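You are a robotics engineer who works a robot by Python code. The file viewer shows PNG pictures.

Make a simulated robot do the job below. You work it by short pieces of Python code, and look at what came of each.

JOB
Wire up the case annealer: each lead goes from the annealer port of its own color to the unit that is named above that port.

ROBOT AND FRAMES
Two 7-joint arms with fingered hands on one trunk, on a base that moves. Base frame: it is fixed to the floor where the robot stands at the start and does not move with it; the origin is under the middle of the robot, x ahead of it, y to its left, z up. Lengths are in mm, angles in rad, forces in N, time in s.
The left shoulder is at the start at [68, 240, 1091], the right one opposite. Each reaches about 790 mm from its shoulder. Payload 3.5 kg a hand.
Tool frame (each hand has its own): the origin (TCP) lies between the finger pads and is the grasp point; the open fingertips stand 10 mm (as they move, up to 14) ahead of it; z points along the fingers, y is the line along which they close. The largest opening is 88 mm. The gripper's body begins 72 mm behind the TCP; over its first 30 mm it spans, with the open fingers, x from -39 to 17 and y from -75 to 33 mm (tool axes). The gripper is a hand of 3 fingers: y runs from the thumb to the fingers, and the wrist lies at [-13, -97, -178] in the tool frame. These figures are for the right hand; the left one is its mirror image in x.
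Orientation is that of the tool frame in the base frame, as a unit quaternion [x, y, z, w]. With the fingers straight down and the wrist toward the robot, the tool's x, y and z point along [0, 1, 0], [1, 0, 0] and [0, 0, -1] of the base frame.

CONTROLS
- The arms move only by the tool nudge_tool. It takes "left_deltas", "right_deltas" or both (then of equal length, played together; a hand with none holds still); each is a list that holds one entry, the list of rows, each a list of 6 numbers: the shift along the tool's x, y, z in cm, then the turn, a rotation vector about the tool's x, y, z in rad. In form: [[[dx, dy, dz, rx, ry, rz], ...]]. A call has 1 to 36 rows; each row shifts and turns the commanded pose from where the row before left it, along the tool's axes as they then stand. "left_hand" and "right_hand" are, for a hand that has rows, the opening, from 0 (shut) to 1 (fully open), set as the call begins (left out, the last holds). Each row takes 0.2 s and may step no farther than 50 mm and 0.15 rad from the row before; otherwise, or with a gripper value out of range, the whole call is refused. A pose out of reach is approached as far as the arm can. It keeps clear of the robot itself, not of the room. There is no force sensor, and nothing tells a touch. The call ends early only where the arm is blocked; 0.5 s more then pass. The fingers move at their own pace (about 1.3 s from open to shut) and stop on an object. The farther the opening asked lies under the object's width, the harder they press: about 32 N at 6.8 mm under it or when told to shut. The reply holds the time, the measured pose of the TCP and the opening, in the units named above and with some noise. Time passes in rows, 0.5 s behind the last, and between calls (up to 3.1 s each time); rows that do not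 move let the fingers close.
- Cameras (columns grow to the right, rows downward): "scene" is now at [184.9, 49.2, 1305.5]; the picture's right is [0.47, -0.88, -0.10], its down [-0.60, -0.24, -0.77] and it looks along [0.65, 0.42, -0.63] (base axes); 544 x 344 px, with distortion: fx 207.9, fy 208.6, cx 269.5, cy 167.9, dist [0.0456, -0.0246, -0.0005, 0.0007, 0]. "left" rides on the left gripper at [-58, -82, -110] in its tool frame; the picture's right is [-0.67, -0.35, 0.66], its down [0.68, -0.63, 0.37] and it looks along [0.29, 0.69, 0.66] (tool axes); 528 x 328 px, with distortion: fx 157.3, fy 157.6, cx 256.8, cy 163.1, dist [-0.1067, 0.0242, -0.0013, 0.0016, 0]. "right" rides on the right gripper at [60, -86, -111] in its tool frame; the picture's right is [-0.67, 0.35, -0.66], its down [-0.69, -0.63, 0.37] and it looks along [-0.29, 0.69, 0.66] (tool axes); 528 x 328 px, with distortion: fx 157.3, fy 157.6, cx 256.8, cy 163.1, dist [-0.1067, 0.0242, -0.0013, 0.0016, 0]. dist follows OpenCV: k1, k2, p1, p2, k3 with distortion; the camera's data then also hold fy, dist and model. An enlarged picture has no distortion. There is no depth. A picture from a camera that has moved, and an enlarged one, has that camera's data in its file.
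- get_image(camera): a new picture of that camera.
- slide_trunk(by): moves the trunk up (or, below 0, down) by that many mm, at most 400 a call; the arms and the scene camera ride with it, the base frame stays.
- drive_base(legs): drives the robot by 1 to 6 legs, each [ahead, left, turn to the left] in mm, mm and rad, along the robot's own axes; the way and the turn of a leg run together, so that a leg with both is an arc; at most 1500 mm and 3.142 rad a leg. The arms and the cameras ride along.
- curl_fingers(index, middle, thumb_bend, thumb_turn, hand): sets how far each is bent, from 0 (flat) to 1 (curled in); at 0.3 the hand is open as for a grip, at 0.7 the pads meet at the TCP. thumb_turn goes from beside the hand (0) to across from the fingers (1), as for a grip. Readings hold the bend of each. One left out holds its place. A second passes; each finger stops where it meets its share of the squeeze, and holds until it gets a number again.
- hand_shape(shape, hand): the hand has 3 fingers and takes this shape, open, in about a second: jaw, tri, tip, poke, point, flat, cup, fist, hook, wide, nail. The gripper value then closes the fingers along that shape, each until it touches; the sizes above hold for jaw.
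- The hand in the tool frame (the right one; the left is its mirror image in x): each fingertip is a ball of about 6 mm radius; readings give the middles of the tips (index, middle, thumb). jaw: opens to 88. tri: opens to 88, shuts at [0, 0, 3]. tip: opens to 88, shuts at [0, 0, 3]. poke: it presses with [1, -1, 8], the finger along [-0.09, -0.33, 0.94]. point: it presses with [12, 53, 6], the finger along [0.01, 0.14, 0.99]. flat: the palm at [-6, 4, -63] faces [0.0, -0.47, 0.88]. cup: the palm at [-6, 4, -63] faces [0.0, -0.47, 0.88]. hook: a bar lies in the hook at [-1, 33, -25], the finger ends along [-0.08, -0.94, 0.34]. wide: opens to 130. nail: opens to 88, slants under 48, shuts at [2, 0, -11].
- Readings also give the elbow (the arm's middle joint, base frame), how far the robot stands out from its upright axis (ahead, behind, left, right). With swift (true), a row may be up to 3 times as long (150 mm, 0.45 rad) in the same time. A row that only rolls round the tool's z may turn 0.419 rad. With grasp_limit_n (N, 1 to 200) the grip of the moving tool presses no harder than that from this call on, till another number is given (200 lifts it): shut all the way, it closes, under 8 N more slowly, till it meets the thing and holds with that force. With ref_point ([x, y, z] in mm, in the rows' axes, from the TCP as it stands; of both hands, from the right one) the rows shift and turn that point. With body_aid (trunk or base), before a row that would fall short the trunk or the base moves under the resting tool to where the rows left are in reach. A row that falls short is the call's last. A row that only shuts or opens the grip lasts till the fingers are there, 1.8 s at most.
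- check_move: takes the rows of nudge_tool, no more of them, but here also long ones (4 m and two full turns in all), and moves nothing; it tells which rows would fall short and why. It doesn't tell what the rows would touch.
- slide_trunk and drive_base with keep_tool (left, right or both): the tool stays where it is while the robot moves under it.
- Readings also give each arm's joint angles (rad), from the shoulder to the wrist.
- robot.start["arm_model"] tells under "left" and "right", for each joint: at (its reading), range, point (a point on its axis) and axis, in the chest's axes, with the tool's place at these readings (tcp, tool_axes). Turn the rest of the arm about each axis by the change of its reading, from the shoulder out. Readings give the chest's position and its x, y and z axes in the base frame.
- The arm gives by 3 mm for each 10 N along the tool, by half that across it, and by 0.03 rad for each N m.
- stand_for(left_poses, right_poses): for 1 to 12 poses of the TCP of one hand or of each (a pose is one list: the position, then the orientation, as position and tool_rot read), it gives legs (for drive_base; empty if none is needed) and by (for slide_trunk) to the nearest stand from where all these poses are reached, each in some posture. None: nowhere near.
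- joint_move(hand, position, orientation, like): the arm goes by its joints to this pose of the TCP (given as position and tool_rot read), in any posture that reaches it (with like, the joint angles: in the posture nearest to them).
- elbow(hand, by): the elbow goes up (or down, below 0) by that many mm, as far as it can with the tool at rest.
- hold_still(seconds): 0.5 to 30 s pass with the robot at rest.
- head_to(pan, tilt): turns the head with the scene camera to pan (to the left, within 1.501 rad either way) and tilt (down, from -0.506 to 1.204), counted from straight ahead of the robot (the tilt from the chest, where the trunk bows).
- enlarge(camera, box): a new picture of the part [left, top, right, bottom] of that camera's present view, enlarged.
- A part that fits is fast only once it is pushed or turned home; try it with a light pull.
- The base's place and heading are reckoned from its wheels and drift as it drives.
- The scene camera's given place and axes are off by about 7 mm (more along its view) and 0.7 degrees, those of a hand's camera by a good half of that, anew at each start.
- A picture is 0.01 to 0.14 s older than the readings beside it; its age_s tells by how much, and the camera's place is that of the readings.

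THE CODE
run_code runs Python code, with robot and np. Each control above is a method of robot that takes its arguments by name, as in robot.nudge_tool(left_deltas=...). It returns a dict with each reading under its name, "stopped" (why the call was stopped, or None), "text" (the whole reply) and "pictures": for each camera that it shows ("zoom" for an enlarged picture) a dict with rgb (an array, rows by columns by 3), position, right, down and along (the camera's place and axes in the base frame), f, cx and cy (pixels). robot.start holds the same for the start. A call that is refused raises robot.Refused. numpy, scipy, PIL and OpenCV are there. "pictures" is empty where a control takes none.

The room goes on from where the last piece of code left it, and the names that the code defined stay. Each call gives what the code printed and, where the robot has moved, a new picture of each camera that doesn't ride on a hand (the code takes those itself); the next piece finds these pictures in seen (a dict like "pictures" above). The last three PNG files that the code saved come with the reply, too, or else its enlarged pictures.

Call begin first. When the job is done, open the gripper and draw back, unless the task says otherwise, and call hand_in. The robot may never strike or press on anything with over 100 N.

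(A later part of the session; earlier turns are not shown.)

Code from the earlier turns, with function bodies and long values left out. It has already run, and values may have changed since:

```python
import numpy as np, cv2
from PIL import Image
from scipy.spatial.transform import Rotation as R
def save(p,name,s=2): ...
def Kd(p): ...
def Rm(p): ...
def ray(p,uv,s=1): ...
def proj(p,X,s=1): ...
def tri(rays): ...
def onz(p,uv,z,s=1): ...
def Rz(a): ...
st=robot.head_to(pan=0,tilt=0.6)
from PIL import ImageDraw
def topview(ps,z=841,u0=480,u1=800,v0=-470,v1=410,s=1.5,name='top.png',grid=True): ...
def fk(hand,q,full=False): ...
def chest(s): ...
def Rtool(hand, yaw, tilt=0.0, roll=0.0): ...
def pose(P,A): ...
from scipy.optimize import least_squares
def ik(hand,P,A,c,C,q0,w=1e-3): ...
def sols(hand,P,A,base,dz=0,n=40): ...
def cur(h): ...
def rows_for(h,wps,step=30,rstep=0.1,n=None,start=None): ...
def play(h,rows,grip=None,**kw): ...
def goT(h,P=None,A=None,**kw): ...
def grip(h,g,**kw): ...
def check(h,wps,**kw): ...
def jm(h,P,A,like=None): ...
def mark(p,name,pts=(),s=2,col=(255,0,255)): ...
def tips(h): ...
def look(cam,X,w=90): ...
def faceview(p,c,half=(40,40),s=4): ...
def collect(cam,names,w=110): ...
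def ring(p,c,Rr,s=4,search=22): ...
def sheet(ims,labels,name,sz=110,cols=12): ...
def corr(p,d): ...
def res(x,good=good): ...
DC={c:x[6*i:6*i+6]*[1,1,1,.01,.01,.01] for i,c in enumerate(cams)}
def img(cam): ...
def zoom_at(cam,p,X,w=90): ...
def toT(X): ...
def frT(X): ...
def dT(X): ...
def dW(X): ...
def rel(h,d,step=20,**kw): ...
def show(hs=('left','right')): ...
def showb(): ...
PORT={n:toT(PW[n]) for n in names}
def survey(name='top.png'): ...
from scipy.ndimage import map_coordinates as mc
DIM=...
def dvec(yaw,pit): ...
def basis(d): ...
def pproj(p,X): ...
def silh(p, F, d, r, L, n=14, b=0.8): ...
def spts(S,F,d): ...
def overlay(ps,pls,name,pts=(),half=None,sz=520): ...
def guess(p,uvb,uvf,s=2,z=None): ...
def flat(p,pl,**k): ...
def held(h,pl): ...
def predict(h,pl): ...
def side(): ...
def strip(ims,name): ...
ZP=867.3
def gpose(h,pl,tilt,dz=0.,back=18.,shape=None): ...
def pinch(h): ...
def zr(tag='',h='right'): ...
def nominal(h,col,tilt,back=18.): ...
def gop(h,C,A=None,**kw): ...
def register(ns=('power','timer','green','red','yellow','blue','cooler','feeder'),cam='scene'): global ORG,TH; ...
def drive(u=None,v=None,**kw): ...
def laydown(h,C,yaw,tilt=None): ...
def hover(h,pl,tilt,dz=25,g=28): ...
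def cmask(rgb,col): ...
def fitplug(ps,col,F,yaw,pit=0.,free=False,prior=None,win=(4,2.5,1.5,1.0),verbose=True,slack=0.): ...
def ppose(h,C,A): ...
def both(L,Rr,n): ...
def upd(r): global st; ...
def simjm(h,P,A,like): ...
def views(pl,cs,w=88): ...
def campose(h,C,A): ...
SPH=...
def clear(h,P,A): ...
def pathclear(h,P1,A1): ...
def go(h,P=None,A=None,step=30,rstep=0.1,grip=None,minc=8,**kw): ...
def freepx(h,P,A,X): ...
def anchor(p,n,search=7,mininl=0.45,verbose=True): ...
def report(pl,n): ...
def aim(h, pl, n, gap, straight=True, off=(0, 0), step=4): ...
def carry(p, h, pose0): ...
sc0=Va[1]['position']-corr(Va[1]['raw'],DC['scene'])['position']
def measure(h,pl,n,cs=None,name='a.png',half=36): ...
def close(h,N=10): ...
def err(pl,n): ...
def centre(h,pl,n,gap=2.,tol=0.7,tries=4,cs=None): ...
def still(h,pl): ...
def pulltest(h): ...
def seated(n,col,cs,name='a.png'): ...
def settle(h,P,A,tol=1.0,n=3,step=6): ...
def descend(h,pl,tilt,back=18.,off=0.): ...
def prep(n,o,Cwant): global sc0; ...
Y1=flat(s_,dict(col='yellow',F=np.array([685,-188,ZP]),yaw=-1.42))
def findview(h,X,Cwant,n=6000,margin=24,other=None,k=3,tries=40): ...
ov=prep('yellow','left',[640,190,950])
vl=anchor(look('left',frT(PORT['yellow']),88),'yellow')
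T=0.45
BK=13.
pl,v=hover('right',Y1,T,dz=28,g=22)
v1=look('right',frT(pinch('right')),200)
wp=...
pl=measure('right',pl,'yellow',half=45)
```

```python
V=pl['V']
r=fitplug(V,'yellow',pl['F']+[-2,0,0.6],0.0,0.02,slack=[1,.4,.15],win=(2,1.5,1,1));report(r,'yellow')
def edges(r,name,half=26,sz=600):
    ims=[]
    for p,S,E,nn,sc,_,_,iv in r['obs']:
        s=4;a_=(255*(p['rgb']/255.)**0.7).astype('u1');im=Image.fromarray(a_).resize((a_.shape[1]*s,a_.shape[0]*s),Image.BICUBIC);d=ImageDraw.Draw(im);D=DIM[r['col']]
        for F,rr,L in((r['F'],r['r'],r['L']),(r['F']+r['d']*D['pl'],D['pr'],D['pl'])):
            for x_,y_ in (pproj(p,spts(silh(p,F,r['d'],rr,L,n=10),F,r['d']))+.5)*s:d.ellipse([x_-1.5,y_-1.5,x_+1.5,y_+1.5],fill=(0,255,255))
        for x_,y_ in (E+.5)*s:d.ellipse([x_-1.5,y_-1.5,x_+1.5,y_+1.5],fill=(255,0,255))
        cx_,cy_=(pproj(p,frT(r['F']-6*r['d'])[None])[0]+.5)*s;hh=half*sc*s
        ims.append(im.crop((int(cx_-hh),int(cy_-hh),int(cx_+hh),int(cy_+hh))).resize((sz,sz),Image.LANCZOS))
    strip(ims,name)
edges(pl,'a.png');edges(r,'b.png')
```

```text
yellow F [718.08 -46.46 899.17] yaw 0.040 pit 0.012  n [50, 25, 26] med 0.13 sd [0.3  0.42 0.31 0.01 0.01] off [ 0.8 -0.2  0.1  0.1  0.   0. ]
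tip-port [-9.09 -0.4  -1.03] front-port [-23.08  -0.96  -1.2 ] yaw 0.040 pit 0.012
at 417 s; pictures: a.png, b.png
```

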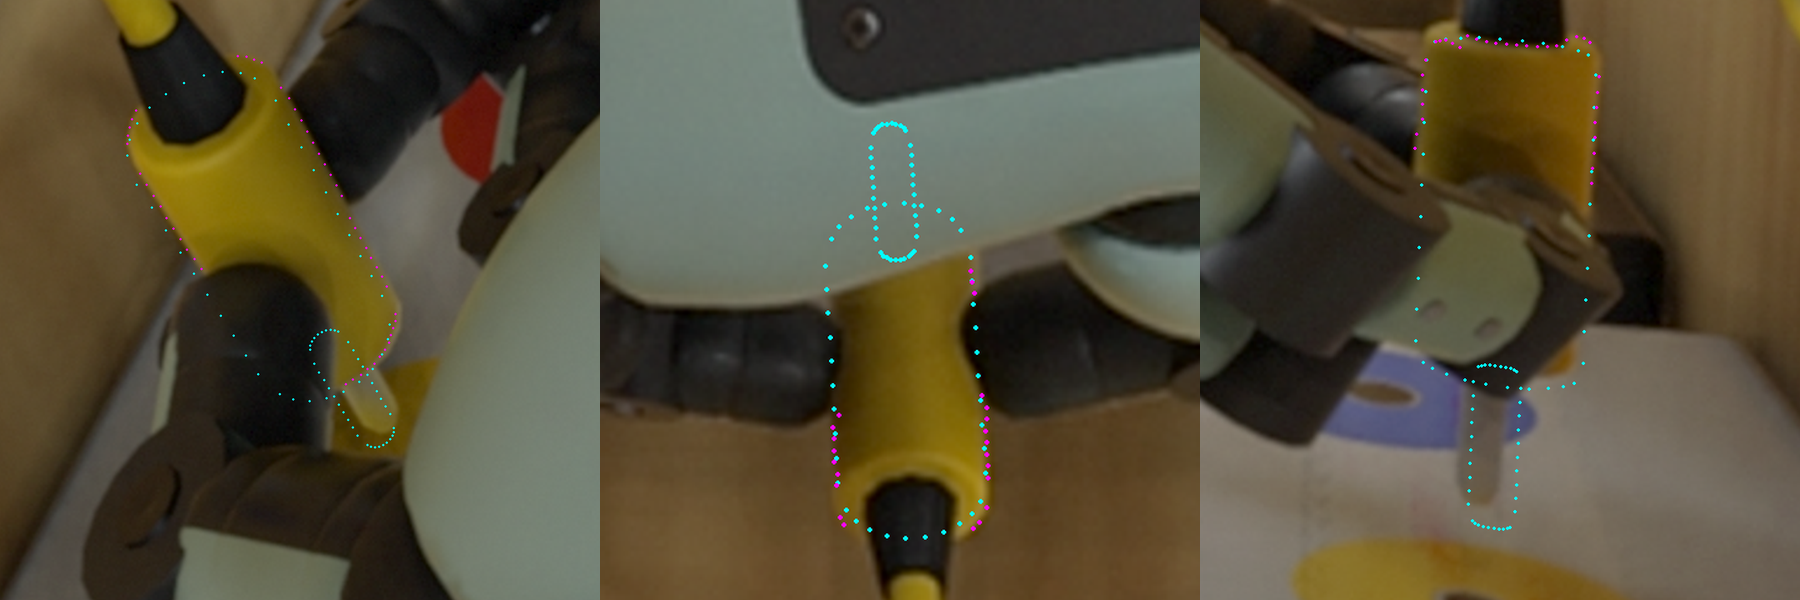

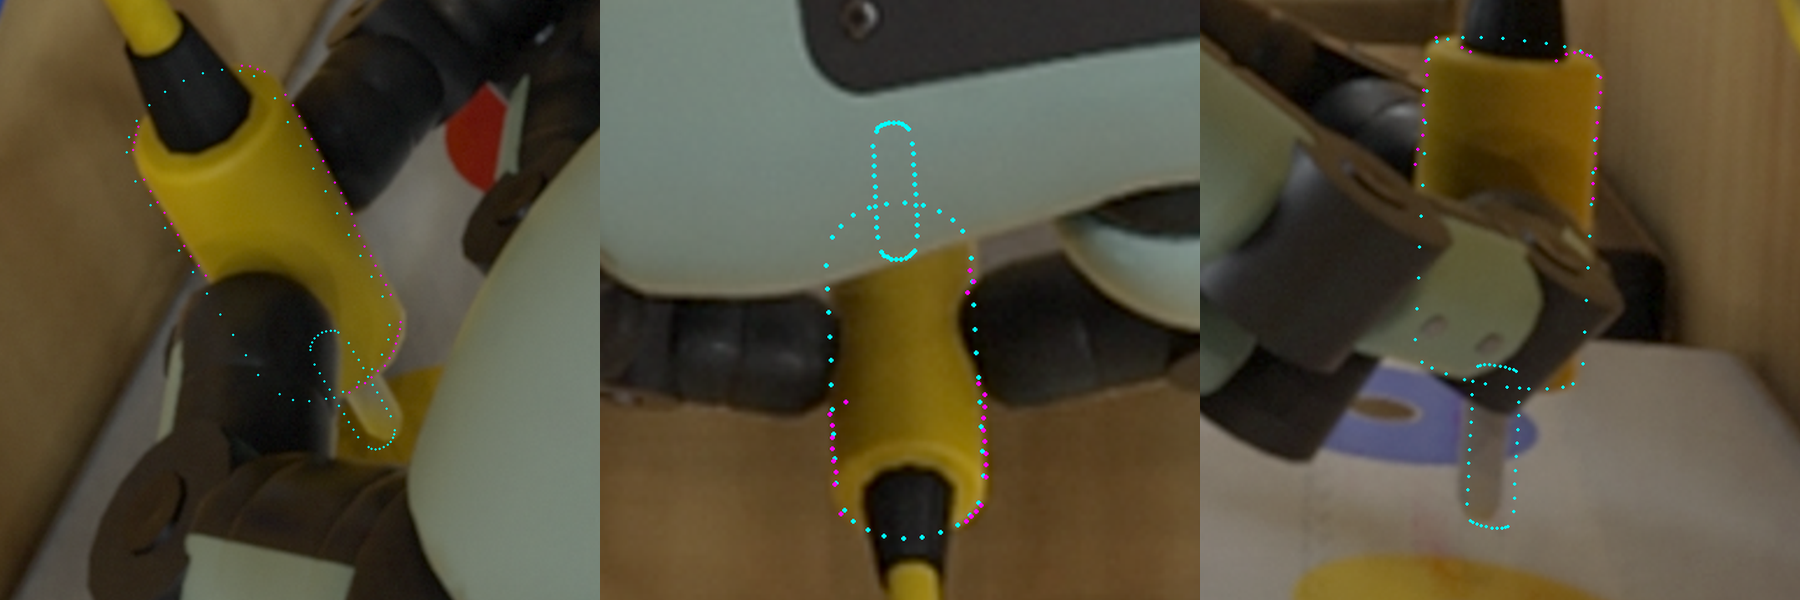

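```python
def pinobs(p,F,d,col,srch=1.8):
    D=DIM[col];t0,t1=(0.45,0.85) if D['pl']>12 else (0.35,0.8)
    c=pproj(p,frT(F+np.outer(np.linspace(t0,t1,14)*D['pl'],d)));tg=c[-1]-c[0];tg/=np.linalg.norm(tg);nn=np.array([tg[1],-tg[0]])
    sc=p['f']/((frT(F)-p['position'])@p['along']);xs=np.arange(-6,6.01,0.05)
    f=np.log(cv2.GaussianBlur(p['rgb'].astype('f4'),(0,0),0.7)+12)
    xy=c[:,None,:]+xs[None,:,None]*sc*nn
    if xy.min()<1 or xy[...,0].max()>f.shape[1]-2 or xy[...,1].max()>f.shape[0]-2:return None
    pr=np.stack([mc(f[...,j],[xy[...,1],xy[...,0]],order=3) for j in range(3)],-1)
    g=np.median(np.linalg.norm(np.gradient(pr,0.05,axis=1),axis=2),axis=0)
    cs=np.arange(-srch,srch+.01,0.05);best=None
    for w in (D['pr']-0.25,D['pr']-0.1,D['pr']+0.05):
        s_=np.sqrt(np.interp(cs-w,xs,g)*np.interp(cs+w,xs,g));k=s_.argmax()
        if best is None or s_[k]>best[0]:best=(s_[k],cs[k],w,s_[k]/np.median(s_))
    return dict(t=(t0+t1)/2*D['pl'],uv=c.mean(0)+best[1]*sc*nn,nn=nn,sc=sc,score=best[0],off=best[1],w=best[2],ratio=best[3])
def fitplug(ps,col,F,yaw,pit=0.,free=False,prior=None,win=(4,2.5,1.5,1.0),verbose=True,slack=0.,pins=()):
    D=DIM[col];nv=len(ps);q=np.r_[F,yaw,pit,D['r'],D['L'],np.zeros(2*nv)].astype(float);q0=q.copy()
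    pr=np.array([30,30,30,.5,.5] if prior is None else prior,float);sl=np.broadcast_to(slack,(nv,));pr=np.r_[pr,[2,4] if free else [1e-3,1e-3],np.repeat(np.maximum(sl,1e-3),2)]
    pre=[]
    for p in ps:
        f=cv2.GaussianBlur(p['rgb'].astype('f4'),(0,0),0.7);m=cmask(cv2.GaussianBlur(p['rgb'],(0,0),0.7),col).astype('u1')
        mb=cv2.GaussianBlur(m.astype('f4'),(0,0),1.8);pre.append((f,m.astype('f4'),cv2.Sobel(mb,-1,1,0),cv2.Sobel(mb,-1,0,1)))
    po=[]
    for wn in tuple(win)+((1.2,1.0) if len(pins) else ()):
        obs=[]
        for iv,(p,(f,m,gx,gy)) in enumerate(zip(ps,pre)):
            sc=p['f']/((frT(q[:3])-p['position'])@p['along']);off=q[7+2*iv:9+2*iv]*sc
            d=dvec(q[3],q[4]);S=silh(p,q[:3],d,q[5],q[6],n=20);uv=pproj(p,spts(S,q[:3],d))
            S2=S.copy();side=S[:,3]==0;S2[side,0]+=.1;S2[~side,1]+=.02;tg=pproj(p,spts(S2,q[:3],d))-uv;tg/=np.linalg.norm(tg,axis=1)[:,None]
            nn=np.c_[tg[:,1],-tg[:,0]];ctr=pproj(p,frT(q[:3]-d*q[6]/2)[None])[0];nn*=np.sign(((uv-ctr)*nn).sum(1))[:,None]
            an=np.linspace(0,6.28,16);SR=np.r_[[(-q[6],a_,4.8,0) for a_ in an],[(-q[6]-10,a_,3.8,0) for a_ in an]]
            hull=cv2.convexHull(pproj(p,spts(SR,q[:3],d)).astype('f4'));hid=[S[i,3]==-1 and cv2.pointPolygonTest(hull,tuple(map(float,uv[i])),False)>=0 for i in range(len(S))]
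            uv=uv+off;ts=np.arange(-wn*sc-3,wn*sc+3,.25);keep=[];E=[]
            for i in range(len(S)):
                if hid[i]:continue
                xy=uv[i]+np.outer(ts,nn[i])
                if xy.min()<1 or xy[:,0].max()>f.shape[1]-2 or xy[:,1].max()>f.shape[0]-2:continue
                mm=mc(m,[xy[:,1],xy[:,0]],order=1)>.5;k=np.where(mm[:-1]&~mm[1:])[0];k=k[(k>=10)&(k<len(ts)-11)]
                if not len(k):continue
                k=k[np.abs(ts[k]).argmin()];ix,iy=np.round(xy[k]).astype(int);g=-np.array([gx[iy,ix],gy[iy,ix]])
                if g@nn[i]<np.cos(0.3 if side[i] else 0.45)*np.linalg.norm(g):continue
                c3=np.stack([mc(f[...,j],[xy[:,1],xy[:,0]],order=1) for j in range(3)],1);ci,co=c3[k-9],c3[k+10]
                al=(c3[k-9:k+11]-co)@(ci-co)/max(1e-6,(ci-co)@(ci-co));t=ts[k-9]+0.25*(np.clip(al,0,1).sum()-0.5)
                keep.append(i);E.append(uv[i]+t*nn[i])
            if keep:obs.append((p,S[keep],np.array(E),nn[keep],sc,q[5],q[6],iv))
        if wn==1.2 and len(pins):
            po=[(iv,pinobs(ps[iv],q[:3],dvec(q[3],q[4]),col)) for iv in pins];po=[(iv,o) for iv,o in po if o]
            if verbose:print('  pin',[(iv,'off %.2f w %.2f sc %.2f ratio %.1f'%(o['off'],o['w'],o['score'],o['ratio'])) for iv,o in po])
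            po=[(iv,o) for iv,o in po if o['ratio']>1.8 and o['score']>0.08]
        def rs(q):
            d=dvec(q[3],q[4]);o=[]
            for p,S,E,nn,sc,r0,L0,iv in obs:
                S=S.copy();S[:,2]+=q[5]-r0;S[:,0]*=q[6]/L0
                e=((pproj(p,spts(S,q[:3],d))+q[7+2*iv:9+2*iv]*sc-E)*nn).sum(1)/sc;c_=max(0.25,wn/5)
                o.append(np.sign(e)*np.sqrt(np.log1p((e/c_)**2))*c_/0.3*np.where(S[:,3]==0,1,0.6))
            for iv,b in po:o.append([(pproj(ps[iv],frT(q[:3]+d*b['t'])[None])[0]+q[7+2*iv:9+2*iv]*b['sc']-b['uv'])@b['nn']/b['sc']/0.1])
            return np.concatenate(o+[(q-q0)/pr])
        s_=least_squares(rs,q,x_scale=np.r_[1,1,1,.05,.05,np.ones(2+2*nv)]);q=s_.x
    sd=np.sqrt(np.diag(np.linalg.inv(s_.jac.T@s_.jac)))
    if verbose:print(col,'F',q[:3].round(2),'yaw %.3f pit %.3f'%tuple(q[3:5]),('r %.2f L %.2f'%tuple(q[5:7]) if free else ''),'n',[len(o[1]) for o in obs],'med %.2f'%(np.median(np.abs(s_.fun[:-len(q)]))*.3),'sd',sd[:5].round(2),('off %s'%q[7:].round(1) if np.any(slack) else ''))
    return dict(F=q[:3],d=dvec(q[3],q[4]),yaw=q[3],pit=q[4],col=col,r=q[5],L=q[6],obs=obs)
def measure(h,pl,n,cs=None,name='a.png',half=36,pin=True):
    o='left' if h=='right' else 'right';g=predict(h,pl);V=[];sl=[];cs=cs or (h,'scene',o)
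    for c_ in cs:
        p=look(c_,frT(g['F']-(8 if c_==h else 0)*g['d']),110 if c_==h else 88)
        if c_==h:V.append(p);sl.append(1.0);continue
        q=anchor(p,n,verbose=False,mininl=0.55)
        if q:V.append(q);sl.append(0.15);LAST[c_]=q['position']-p['position']
        elif c_=='scene':p['position']=p['position']+sc0;V.append(p);sl.append(0.4)
        else:p['position']=p['position']+LAST.get(c_,0);V.append(p);sl.append(0.6)
    pins=[cs.index(o)] if pin and o in cs and err(g,n)[0]<1 else []
    r=fitplug(V,pl['col'],g['F'],g['yaw'],g['pit'],slack=sl,prior=[4,4,4,.15,.15],pins=pins);print('  slack',sl,'vs predicted',(r['F']-g['F']).round(1),round(r['yaw']-g['yaw'],3),round(r['pit']-g['pit'],3));report(r,n)
    if name:overlay(V,r,name,pts=[frT(PORT[n])],half=half)
    r['V']=V;return held(h,r)
LAST={}
r=fitplug(V,'yellow',pl['F'],0.0,0.0,slack=[1,.4,.15],pins=[2]);report(r,'yellow');edges(r,'b.png')
```

```text
pin [(2, 'off -0.85 w 1.80 sc 0.62 ratio 6.2')]
yellow F [717.98 -46.82 899.65] yaw 0.022 pit 0.035  n [48, 24, 20] med 0.12 sd [0.33 0.42 0.16 0.01 0.  ] off [ 0.7 -0.3  0.1  0.   0.   0. ]
tip-port [-9.19 -1.02 -0.24] front-port [-23.18  -1.32  -0.73] yaw 0.022 pit 0.035
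at 417 s; pictures: b.png
```

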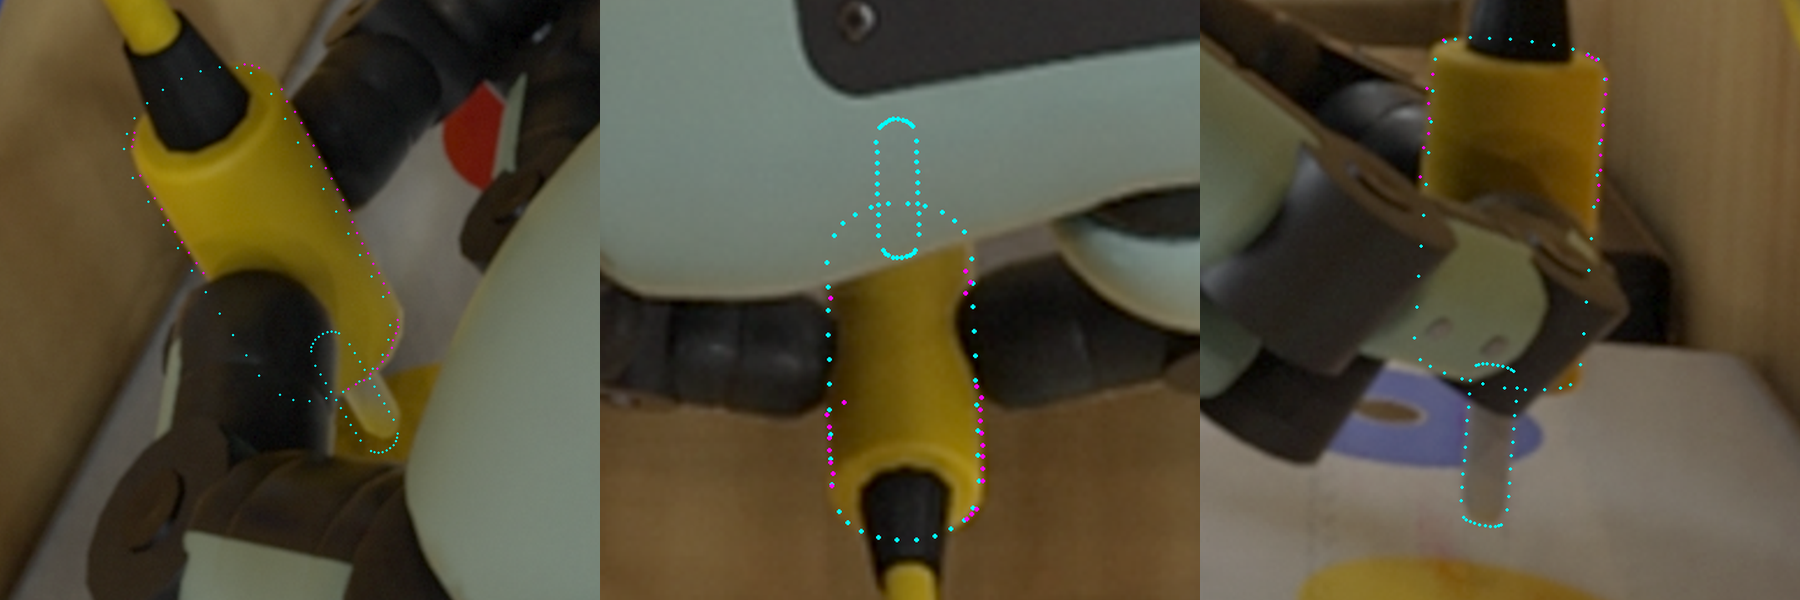

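```python
r['V']=V;pl=held('right',r);LAST['left']=V[2]['position']-corr(V[2]['raw'],DC['left'])['position']
def feed(h,pl,n,depth):
    pl=centre(h,pl,n,gap=2.5);overlay(pl['V'],pl,'a.png',pts=[frT(PORT[n])],half=30,sz=480)
    e=err(pl,n)
    if np.hypot(*e[1:])<0.85:
        rel(h,[depth-e[0],-e[1],-e[2]],step=1.7);zr('fed',h);pl=measure(h,pl,n,name='b.png',half=30,pin=False)
    print('t',st['t']);return pl
pl=feed('right',pl,'yellow',8.5)
```

```text
pin [(2, 'off -0.20 w 1.65 sc 0.60 ratio 4.4')]
yellow F [725.04 -44.24 899.3 ] yaw -0.004 pit -0.000  n [41, 37, 25] med 0.17 sd [0.27 0.39 0.16 0.01 0.  ] off [ 1.7 -0.6  0.2  0.2  0.   0. ]
  slack [1.0, 0.4, 0.15] vs predicted [-0.8  0.1  0.1] -0.011 0.004
tip-port [-2.12  1.19 -1.08] front-port [-16.12   1.26  -1.07] yaw -0.004 pit -0.000
  pin [(2, 'off -0.10 w 1.65 sc 0.70 ratio 6.0')]
yellow F [724.83 -45.22 900.35] yaw -0.006 pit 0.000  n [41, 37, 24] med 0.15 sd [0.29 0.39 0.16 0.01 0.  ] off [ 2.  -0.5  0.2  0.2  0.   0. ]
  slack [1.0, 0.4, 0.15] vs predicted [ 0.6  0.  -0.8] -0.001 -0.002
tip-port [-2.33  0.2  -0.02] front-port [-16.33   0.27  -0.02] yaw -0.006 pit 0.000
fed [721.6 -43.1 901.9] [4.2, 7.5, -10.0] [3.0, -13.4, -11.1] 7.1
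yellow F [732.03 -46.12 901.49] yaw -0.066 pit 0.040  n [42, 41, 24] med 0.14 sd [0.31 0.47 0.29 0.01 0.01] off [ 1.1 -0.6  0.1  0.1  0.   0. ]
  slack [1.0, 0.4, 0.15] vs predicted [-2.5 -2.1  1.6] -0.058 0.039
tip-port [ 4.83 -1.54  1.67] front-port [-9.13 -0.62  1.12] yaw -0.066 pit 0.040
t 420.0
at 420 s; pictures: scene, a.png, b.png
```

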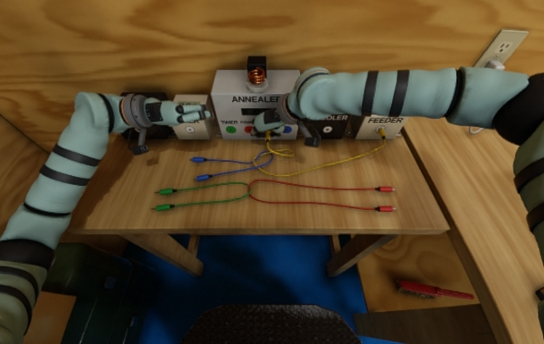

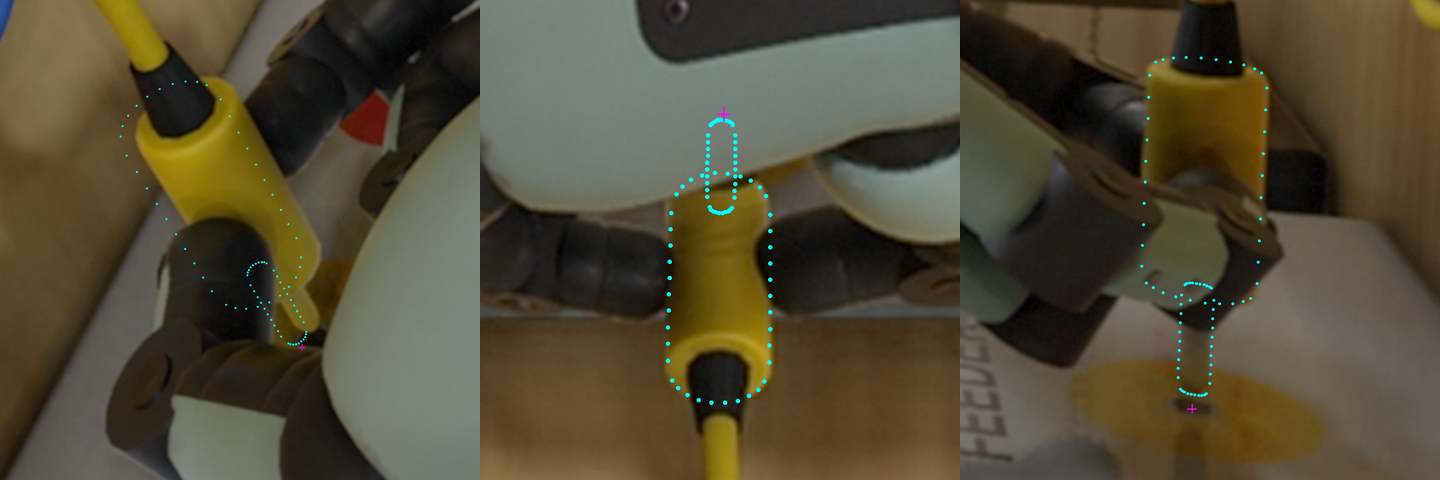

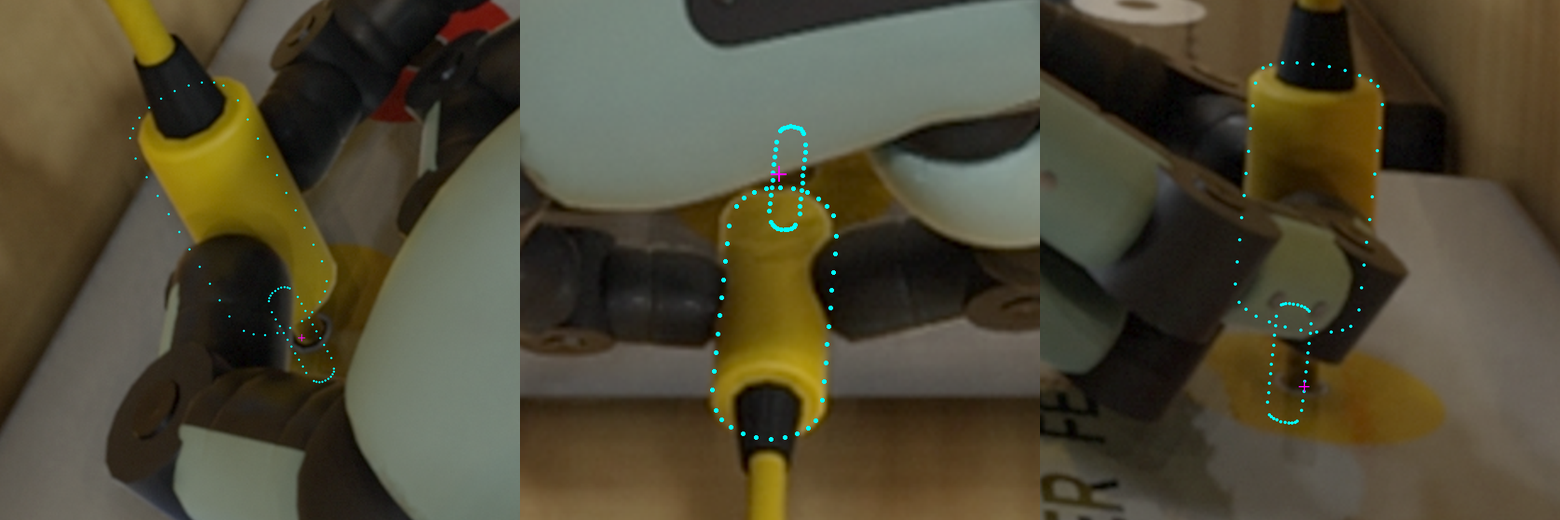

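```python
rel('right',[4,0,0],step=1.5);zr()
def inhole(h,col,n,gap,name=None):
    o='left' if h=='right' else 'right';V=[];sl=[]
    for c_ in (h,'scene',o):
        p=look(c_,frT(PORT[n]-[gap+(8 if c_==h else 0),0,0]),110 if c_==h else 88)
        if c_=='scene':p['position']=p['position']+sc0
        if c_==o:
            q=anchor(p,n,verbose=False,mininl=0.55,search=3)
            if q:p=q
            else:p['position']=p['position']+LAST.get(c_,0)
        V.append(p);sl.append({h:1.5,'scene':0.4,o:0.3}[c_])
    r=fitplug(V,col,PORT[n]-[gap,0,0],0,0,slack=sl,prior=[6,.4,.4,.05,.05],verbose=False);g=PORT[n][0]-r['F'][0]
    print('  gap %.2f'%g,'yaw %.3f pit %.3f'%(r['yaw'],r['pit']),'pinch',(pinch(h)-PORT[n]).round(1),'w',st[h+'_grip_width'])
    if name:overlay(V,r,name,pts=[frT(PORT[n])],half=30)
    return g
g=inhole('right','yellow','yellow',6,'a.png')
```

```text
[724.2 -42.9 901.8] [2.6, 8.0, -10.3] [3.0, -13.4, -11.1] 6.5
  gap 5.23 yaw -0.032 pit 0.012 pinch [-17.    2.6   1.5] w 6.5
at 421 s; pictures: scene, a.png
```

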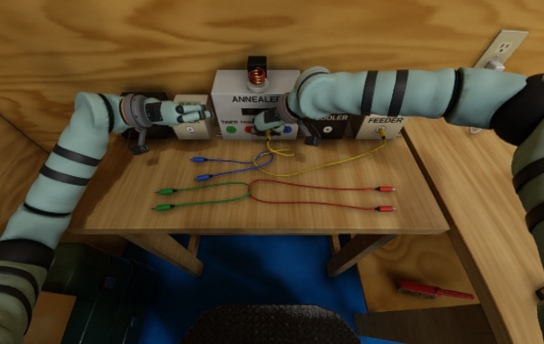

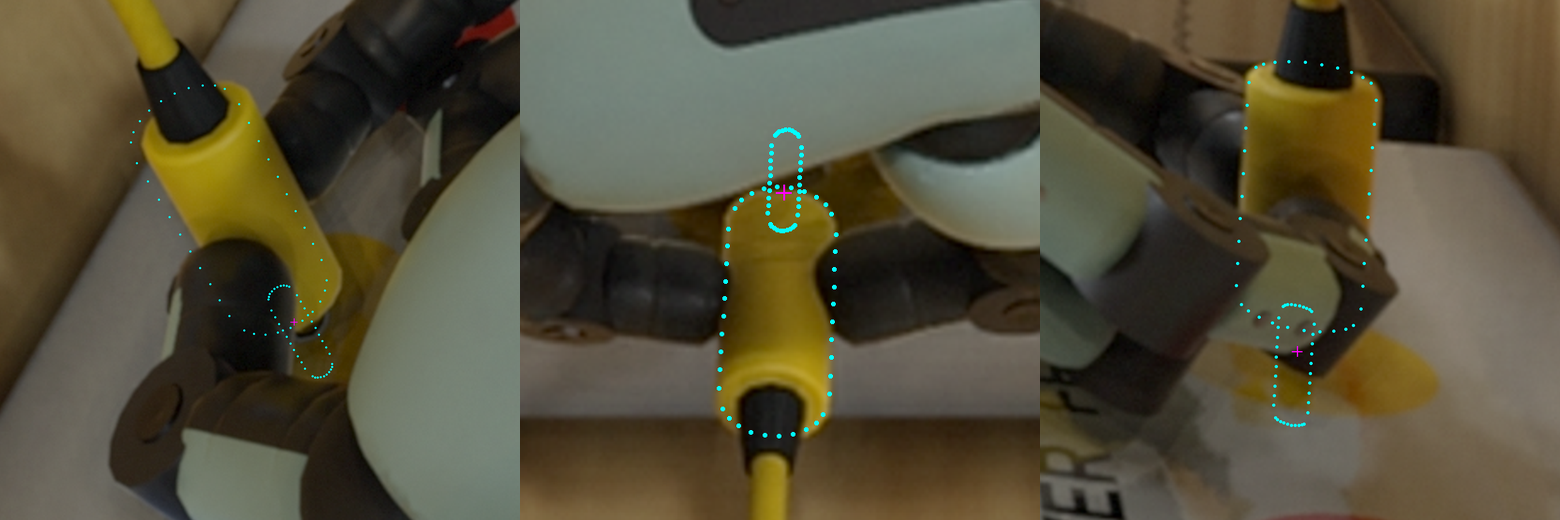

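```python
def home(h,col,n,g,dz=0.,dv=0.,maxpush=15):
    p0=pinch(h);grip(h,19/88)
    rel(h,[(PORT[n][0]-g-22)-pinch(h)[0],dv,dz],step=4);g=inhole(h,col,n,g,'a.png')
    grip(h,0.,grasp_limit_n=30);upd(robot.hold_still(seconds=0.5));tot=0
    for d in (5,3,3,2,2,2,2):
        if tot+d>maxpush:break
        rel(h,[d,0,0],step=1.7);tot+=d;g=inhole(h,col,n,g*0.6,'b.png')
        if g<0.8:break
    print('pushed',tot);return g
g=home('right','yellow','yellow',g,dz=-0.5,dv=-1)
```

```text
gap 4.97 yaw -0.025 pit 0.043 pinch [-26.6   0.9   0.3] w 19.7
  gap 3.94 yaw -0.028 pit 0.030 pinch [-24.3   0.3   0.9] w 5.4
  gap 3.43 yaw -0.031 pit 0.013 pinch [-23.1   1.6   2.5] w 5.5
  gap 1.45 yaw -0.024 pit 0.014 pinch [-19.4   2.8   1.3] w 5.6
  gap 4.28 yaw -0.004 pit -0.004 pinch [-17.4   1.2   1.4] w 5.5
  gap 2.82 yaw -0.025 pit 0.030 pinch [-17.2   0.9   1.6] w 5.2
pushed 15
at 430 s; pictures: scene, a.png, b.png
```

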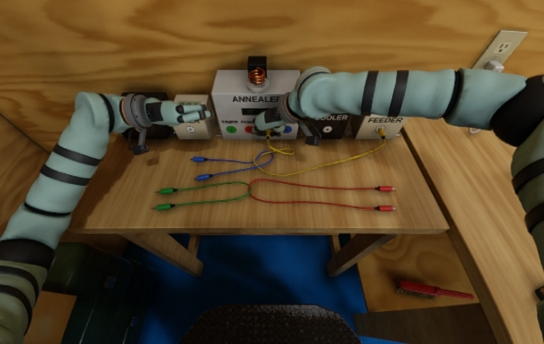

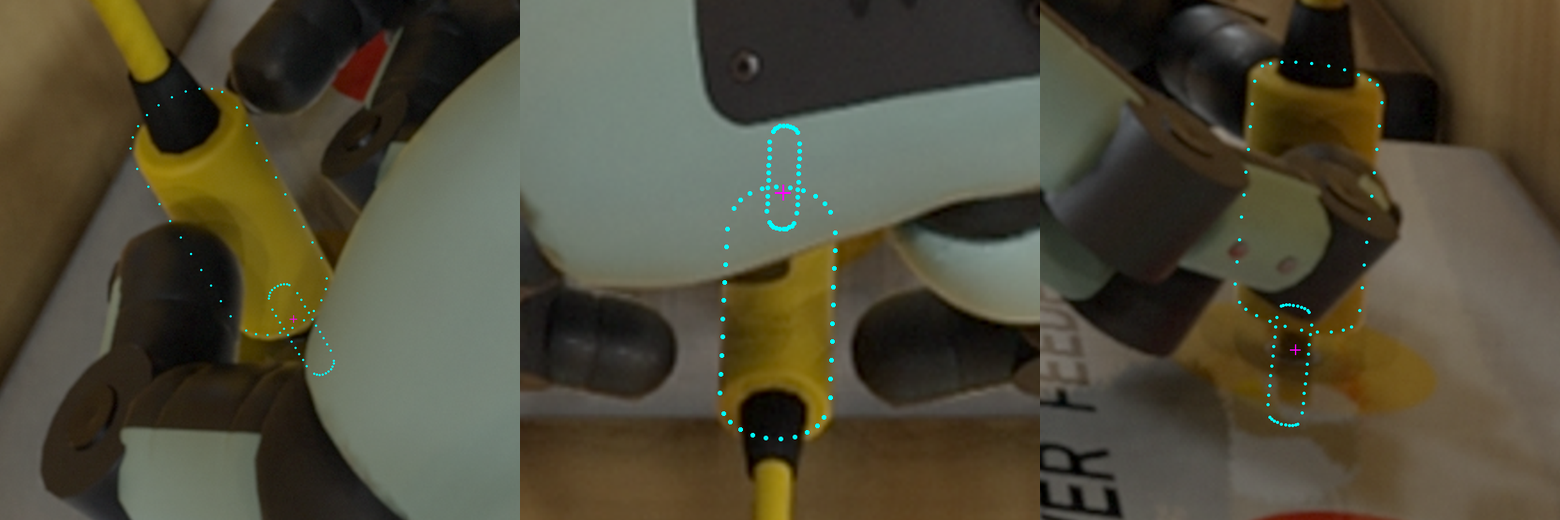

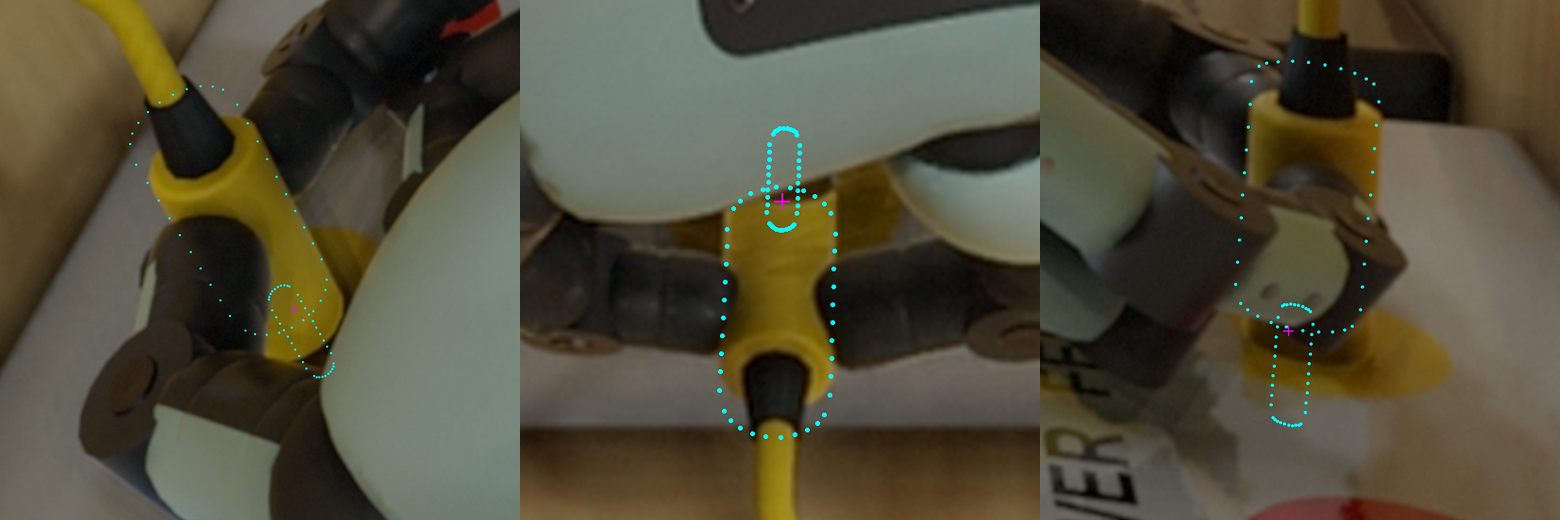

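```python
rel('right',[-5,0,0],step=2.5)
pulltest('right')
rel('right',[-12,0,35],step=8);rel('right',[-40,-50,40],step=15)
_silh=silh
NOFRONT=False
def silh(p,F,d,r,L,n=14,b=0.8):
    S=_silh(p,F,d,r,L,n,b)
    return S[S[:,3]!=1] if (NOFRONT and n==20) else S
NOFRONT=True
seated('yellow','yellow',('scene','left','right'));NOFRONT=False
```

```text
light [724.5 -44.9 901.5] [3.1, 9.1, -10.0] [2.3, -13.1, -11.7] 8.8
pulled [719.9 -45.4 901.7] [3.1, 9.1, -10.0] [1.5, -13.6, -11.7] 8.7
open [719.6 -45.8 901.6] [2.4, 15.7, -11.3] [0.1, -16.8, -11.4] 20.9
yellow F [741.1  -45.49 900.5 ] yaw 0.005 pit 0.002  n [25, 35, 31] med 0.06 sd [0.29 0.23 0.16 0.01 0.01] off [ 0.   0.   0.  -0.   0.1 -0. ]
yellow [0.15, 0.15, 0.15] gap 0.06
at 439 s; pictures: scene, a.png
```

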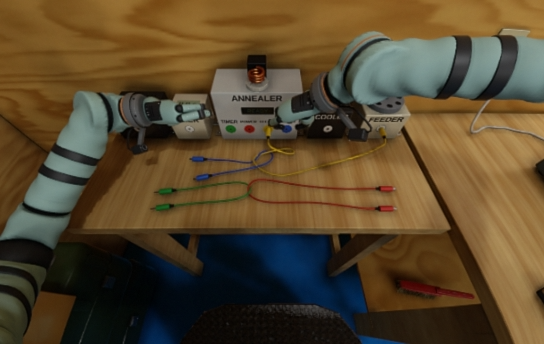

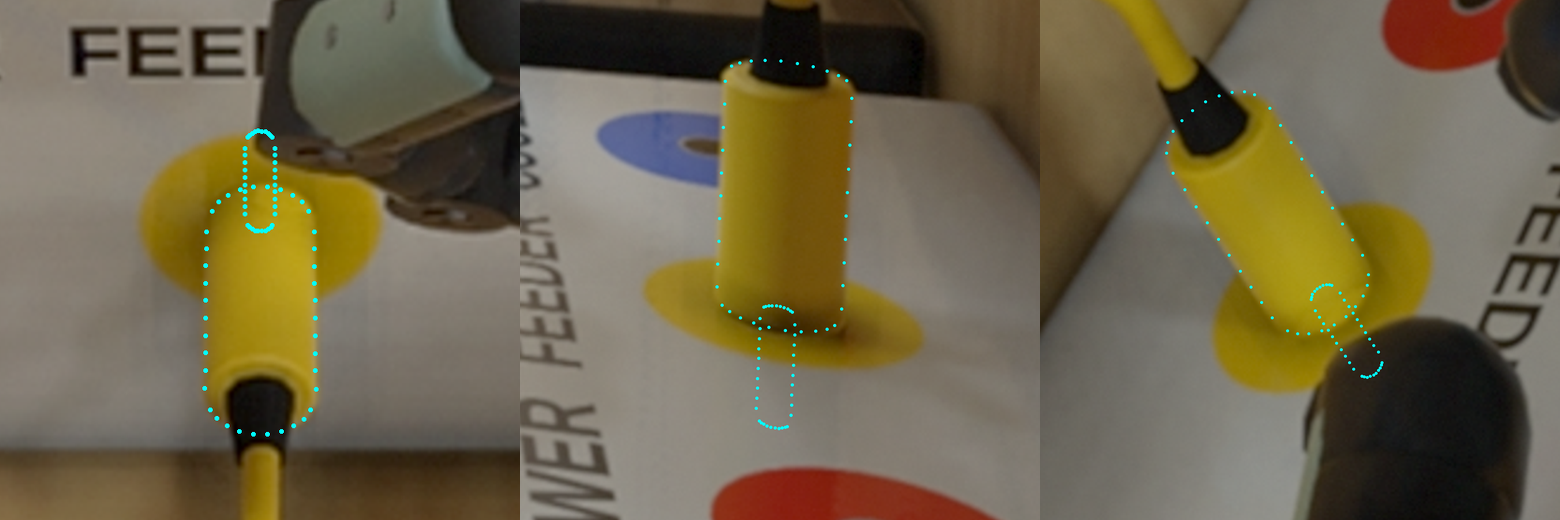

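```python
goT('right',[620,-360,1040],Rtool('right',-0.1,0.45))
goT('left',[600,230,1060],Rtool('left',0.2,0.45));show()
survey('a.png');s_=look('scene',frT([670,-30,ZP]),110);save(s_,'b.png')
```

```text
left T [ 601.2  231.1 1060.3] yaw 0.199 tilt 0.447 roll 0.001 w 27.5 elbow [ 283.  472. 1178.] q [ 0.47  1.83  0.07  2.13  2.4  -1.11 -0.56]
right T [ 617.5 -361.6 1038.3] yaw -0.099 tilt 0.448 roll -0.002 w 21.0 elbow [ 278. -570. 1204.] q [ 1.63  1.92 -1.29  2.07  2.55 -1.01 -0.96]
at 445 s; pictures: scene, a.png, b.png
```

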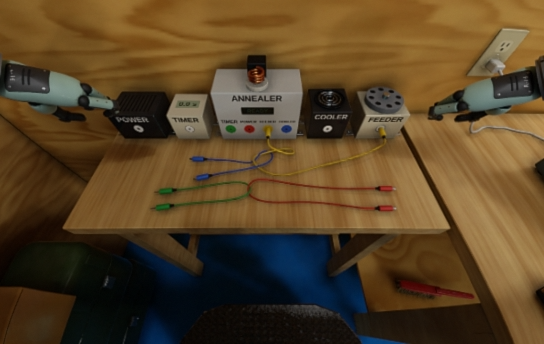

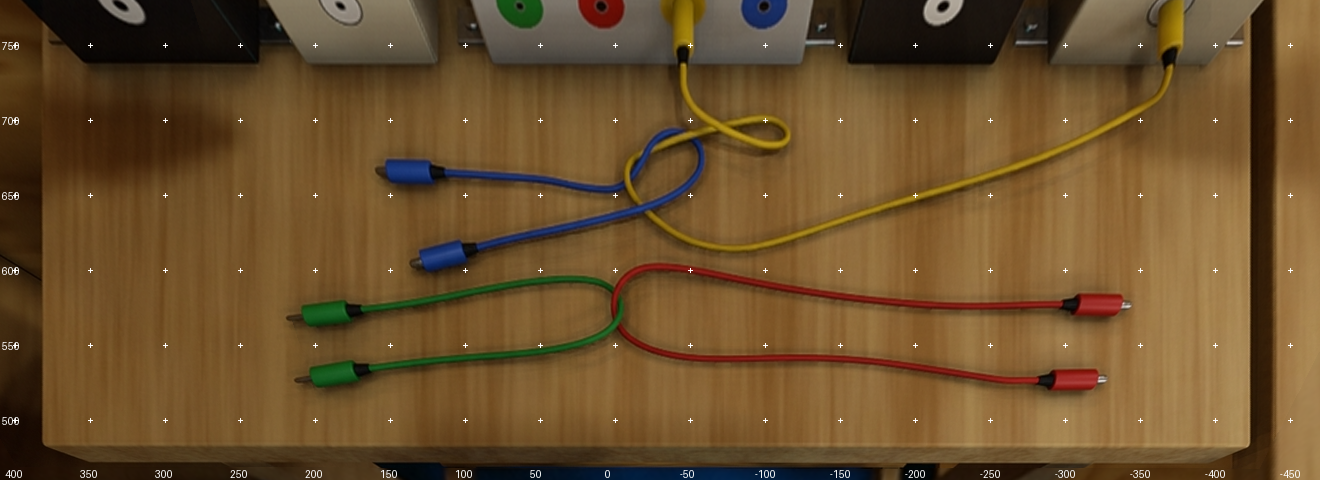

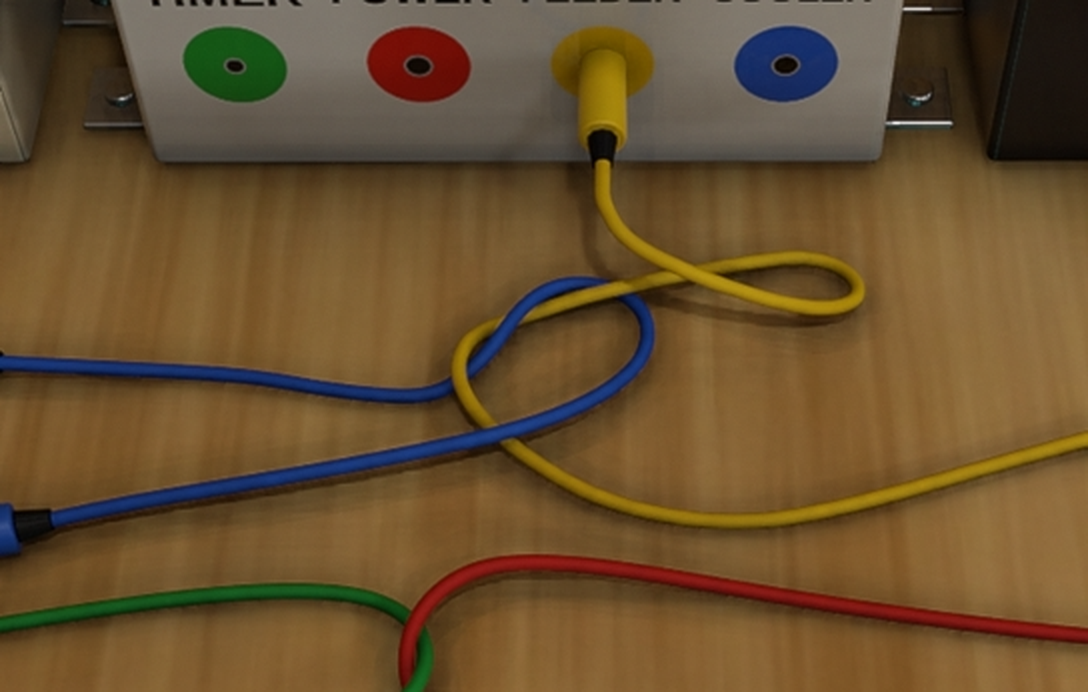

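```python
T=0.42;BK=19.
s_=look('scene',frT([635,125,ZP]),90)
B2=flat(s_,dict(col='blue',F=np.array([606,128,ZP]),yaw=1.8));B1=flat(s_,dict(col='blue',F=np.array([666,150,ZP]),yaw=1.57))
ov=prep('cooler','right',[640,-440,950])
goT('left',[600,150,1020],Rtool('left',0.6,T));upd(robot.elbow(hand='left',by=-50));show('left')
wpB2=[ppose('left',[610,100,915],Rtool('left',1.6,T)),ppose('left',[600,20,930],Rtool('left',1.0,T)),ppose('left',[610,-90,930],Rtool('left',0.3,T)),ppose('left',[655,-180,915],Rtool('left',0,T)),ppose('left',[695,-206,902],Rtool('left',0,T))]
check('left',[gpose('left',B2,T,50,BK),gpose('left',B2,T,0,BK)]+wpB2,step=60,rstep=0.2)
```

```text
blue F [606.  127.9 867.3] yaw 1.818 pit -0.001  n [66] med 0.04 sd [0.13 0.11 0.01 0.01 0.01] 
blue F [665.84 150.38 867.3 ] yaw 1.546 pit 0.000  n [66] med 0.04 sd [0.13 0.14 0.01 0.01 0.01] 
 anchor scene cooler [0.  0.  0.3] r 11.2 inl 1.00
sc0 [-0.138 -0.052 -0.156]
1.21 [ 638. -447.  947.] [0.66 0.92 0.48] [ 684. -303.  970.] (45.3, 'thenar', 'feeder')
1.23 [ 635. -457.  952.] [0.62 1.08 0.22] [ 689. -316.  971.] (54.2, 'thenar', 'feeder')
1.26 [ 623. -458.  957.] [0.35 0.55 0.6 ] [ 689. -320.  953.] (41.2, 'thenar', 'feeder')
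208 {' joint 5 at its end ': 1}
left T [ 600.2  151.3 1021.1] yaw 0.602 tilt 0.422 roll 0.001 w 27.5 elbow [ 396.  443. 1078.] q [ 1.01  1.3  -0.32  2.41  1.8  -1.7   0.66]
every row is in reach
left fingertips at the last pose, as now bent (base frame): [[729.0, 60.0, 900.0], [715.0, 79.0, 930.0], [712.0, 97.0, 899.0]]
at 447 s; pictures: scene, 998_zoom.png, 1000_zoom.png
```

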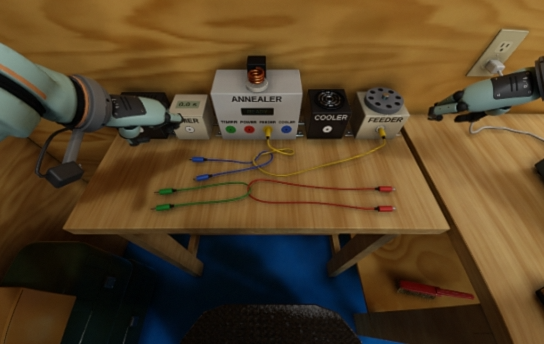

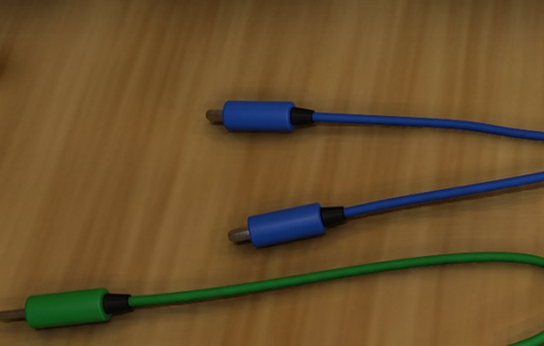

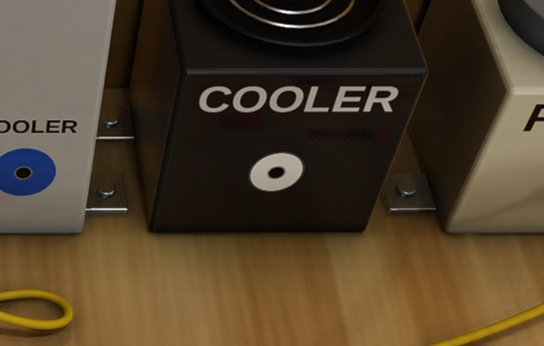

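```python
go('right',*ov[1],step=20);show('right')
p=look('right',frT(PORT['cooler']),88);vr=anchor(p,'cooler');LAST['right']=vr['position']-p['position'];save(vr,'b.png',1)
go('left',*gpose('left',B2,T,55,BK))
pl,v=hover('left',B2,T,dz=28,g=22)
overlay([v],[pl],'a.png',half=45,pts=tips('left'));zr(h='left')
```

```text
STOPPED: stopped in row 8 (right hand): the arm was blocked; the commanded pose is now the measured one
!! stopped in row 8 (right hand): the arm was blocked; the commanded pose is now the measured one
right T [ 659.4 -336.  1000.7] yaw 0.105 tilt 0.769 roll 0.186 w 21.0 elbow [ 342. -540.  964.] q [ 0.52  1.03  0.2   1.87  2.38 -1.58 -1.1 ]
 anchor right cooler [ 0.  -0.3 -0.7] r 11.4 inl 1.00
blue F [605.38 126.52 867.3 ] yaw 1.827 pit 0.002  n [63] med 0.09 sd [0.13 0.21 0.01 0.01 0.01] 
left T [610.5 116.1 885.7] yaw 1.822 tilt 0.418 roll 0.004 w 22.3 elbow [ 519.  311. 1136.] q [ 1.7   0.9  -1.55  2.18  1.88 -2.37  2.64]
 [611.6 109.8 895.2] [-2.7, 17.4, -9.8] [-1.6, -17.6, -11.5] 22.3
at 456 s; pictures: scene, b.png, a.png
```

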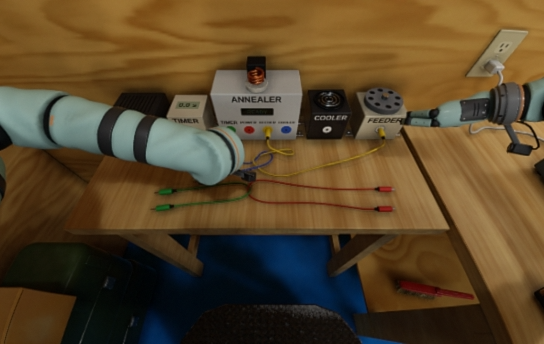

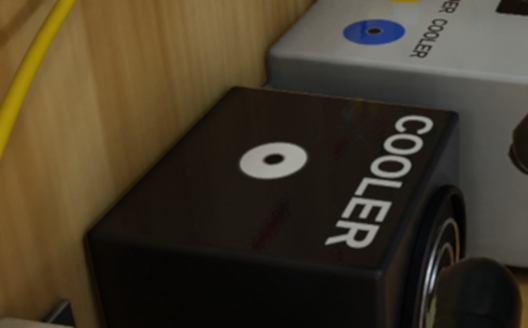

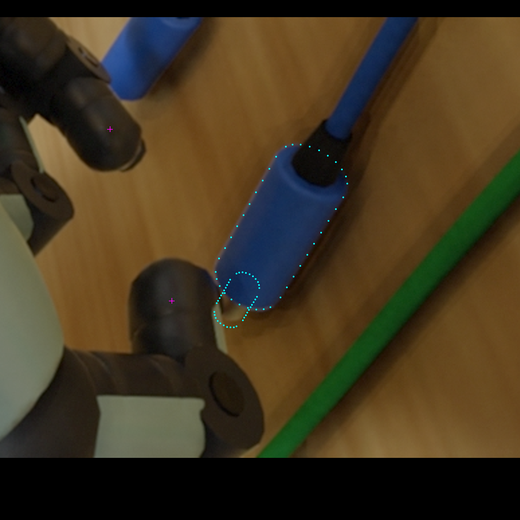

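```python
upd(robot.head_to(pan=-1.1,tilt=0.75));p1=img('scene');save(p1,'a.png')
upd(robot.elbow(hand='right',by=150));show('right')
p2=img('scene');save(p2,'b.png')
c0=corr(views['c'],DC['scene'])
for uv in[(397,195),(443,198),(397,180),(445,183)]:print((onz(c0,uv,850,2))@Rz(0.398))
```

```text
right T [ 661.  -336.   999.3] yaw 0.101 tilt 0.771 roll 0.188 w 21.0 elbow [ 311. -582. 1110.] q [ 0.57  1.58 -0.32  1.86  2.77 -0.99 -1.7 ]
Traceback (most recent call last):
  File "code99", line 5, in <module>
    c0=corr(views['c'],DC['scene'])
            ~~~~~^^^^^
TypeError: 'function' object is not subscriptable
at 459 s; pictures: scene, a.png, b.png
```

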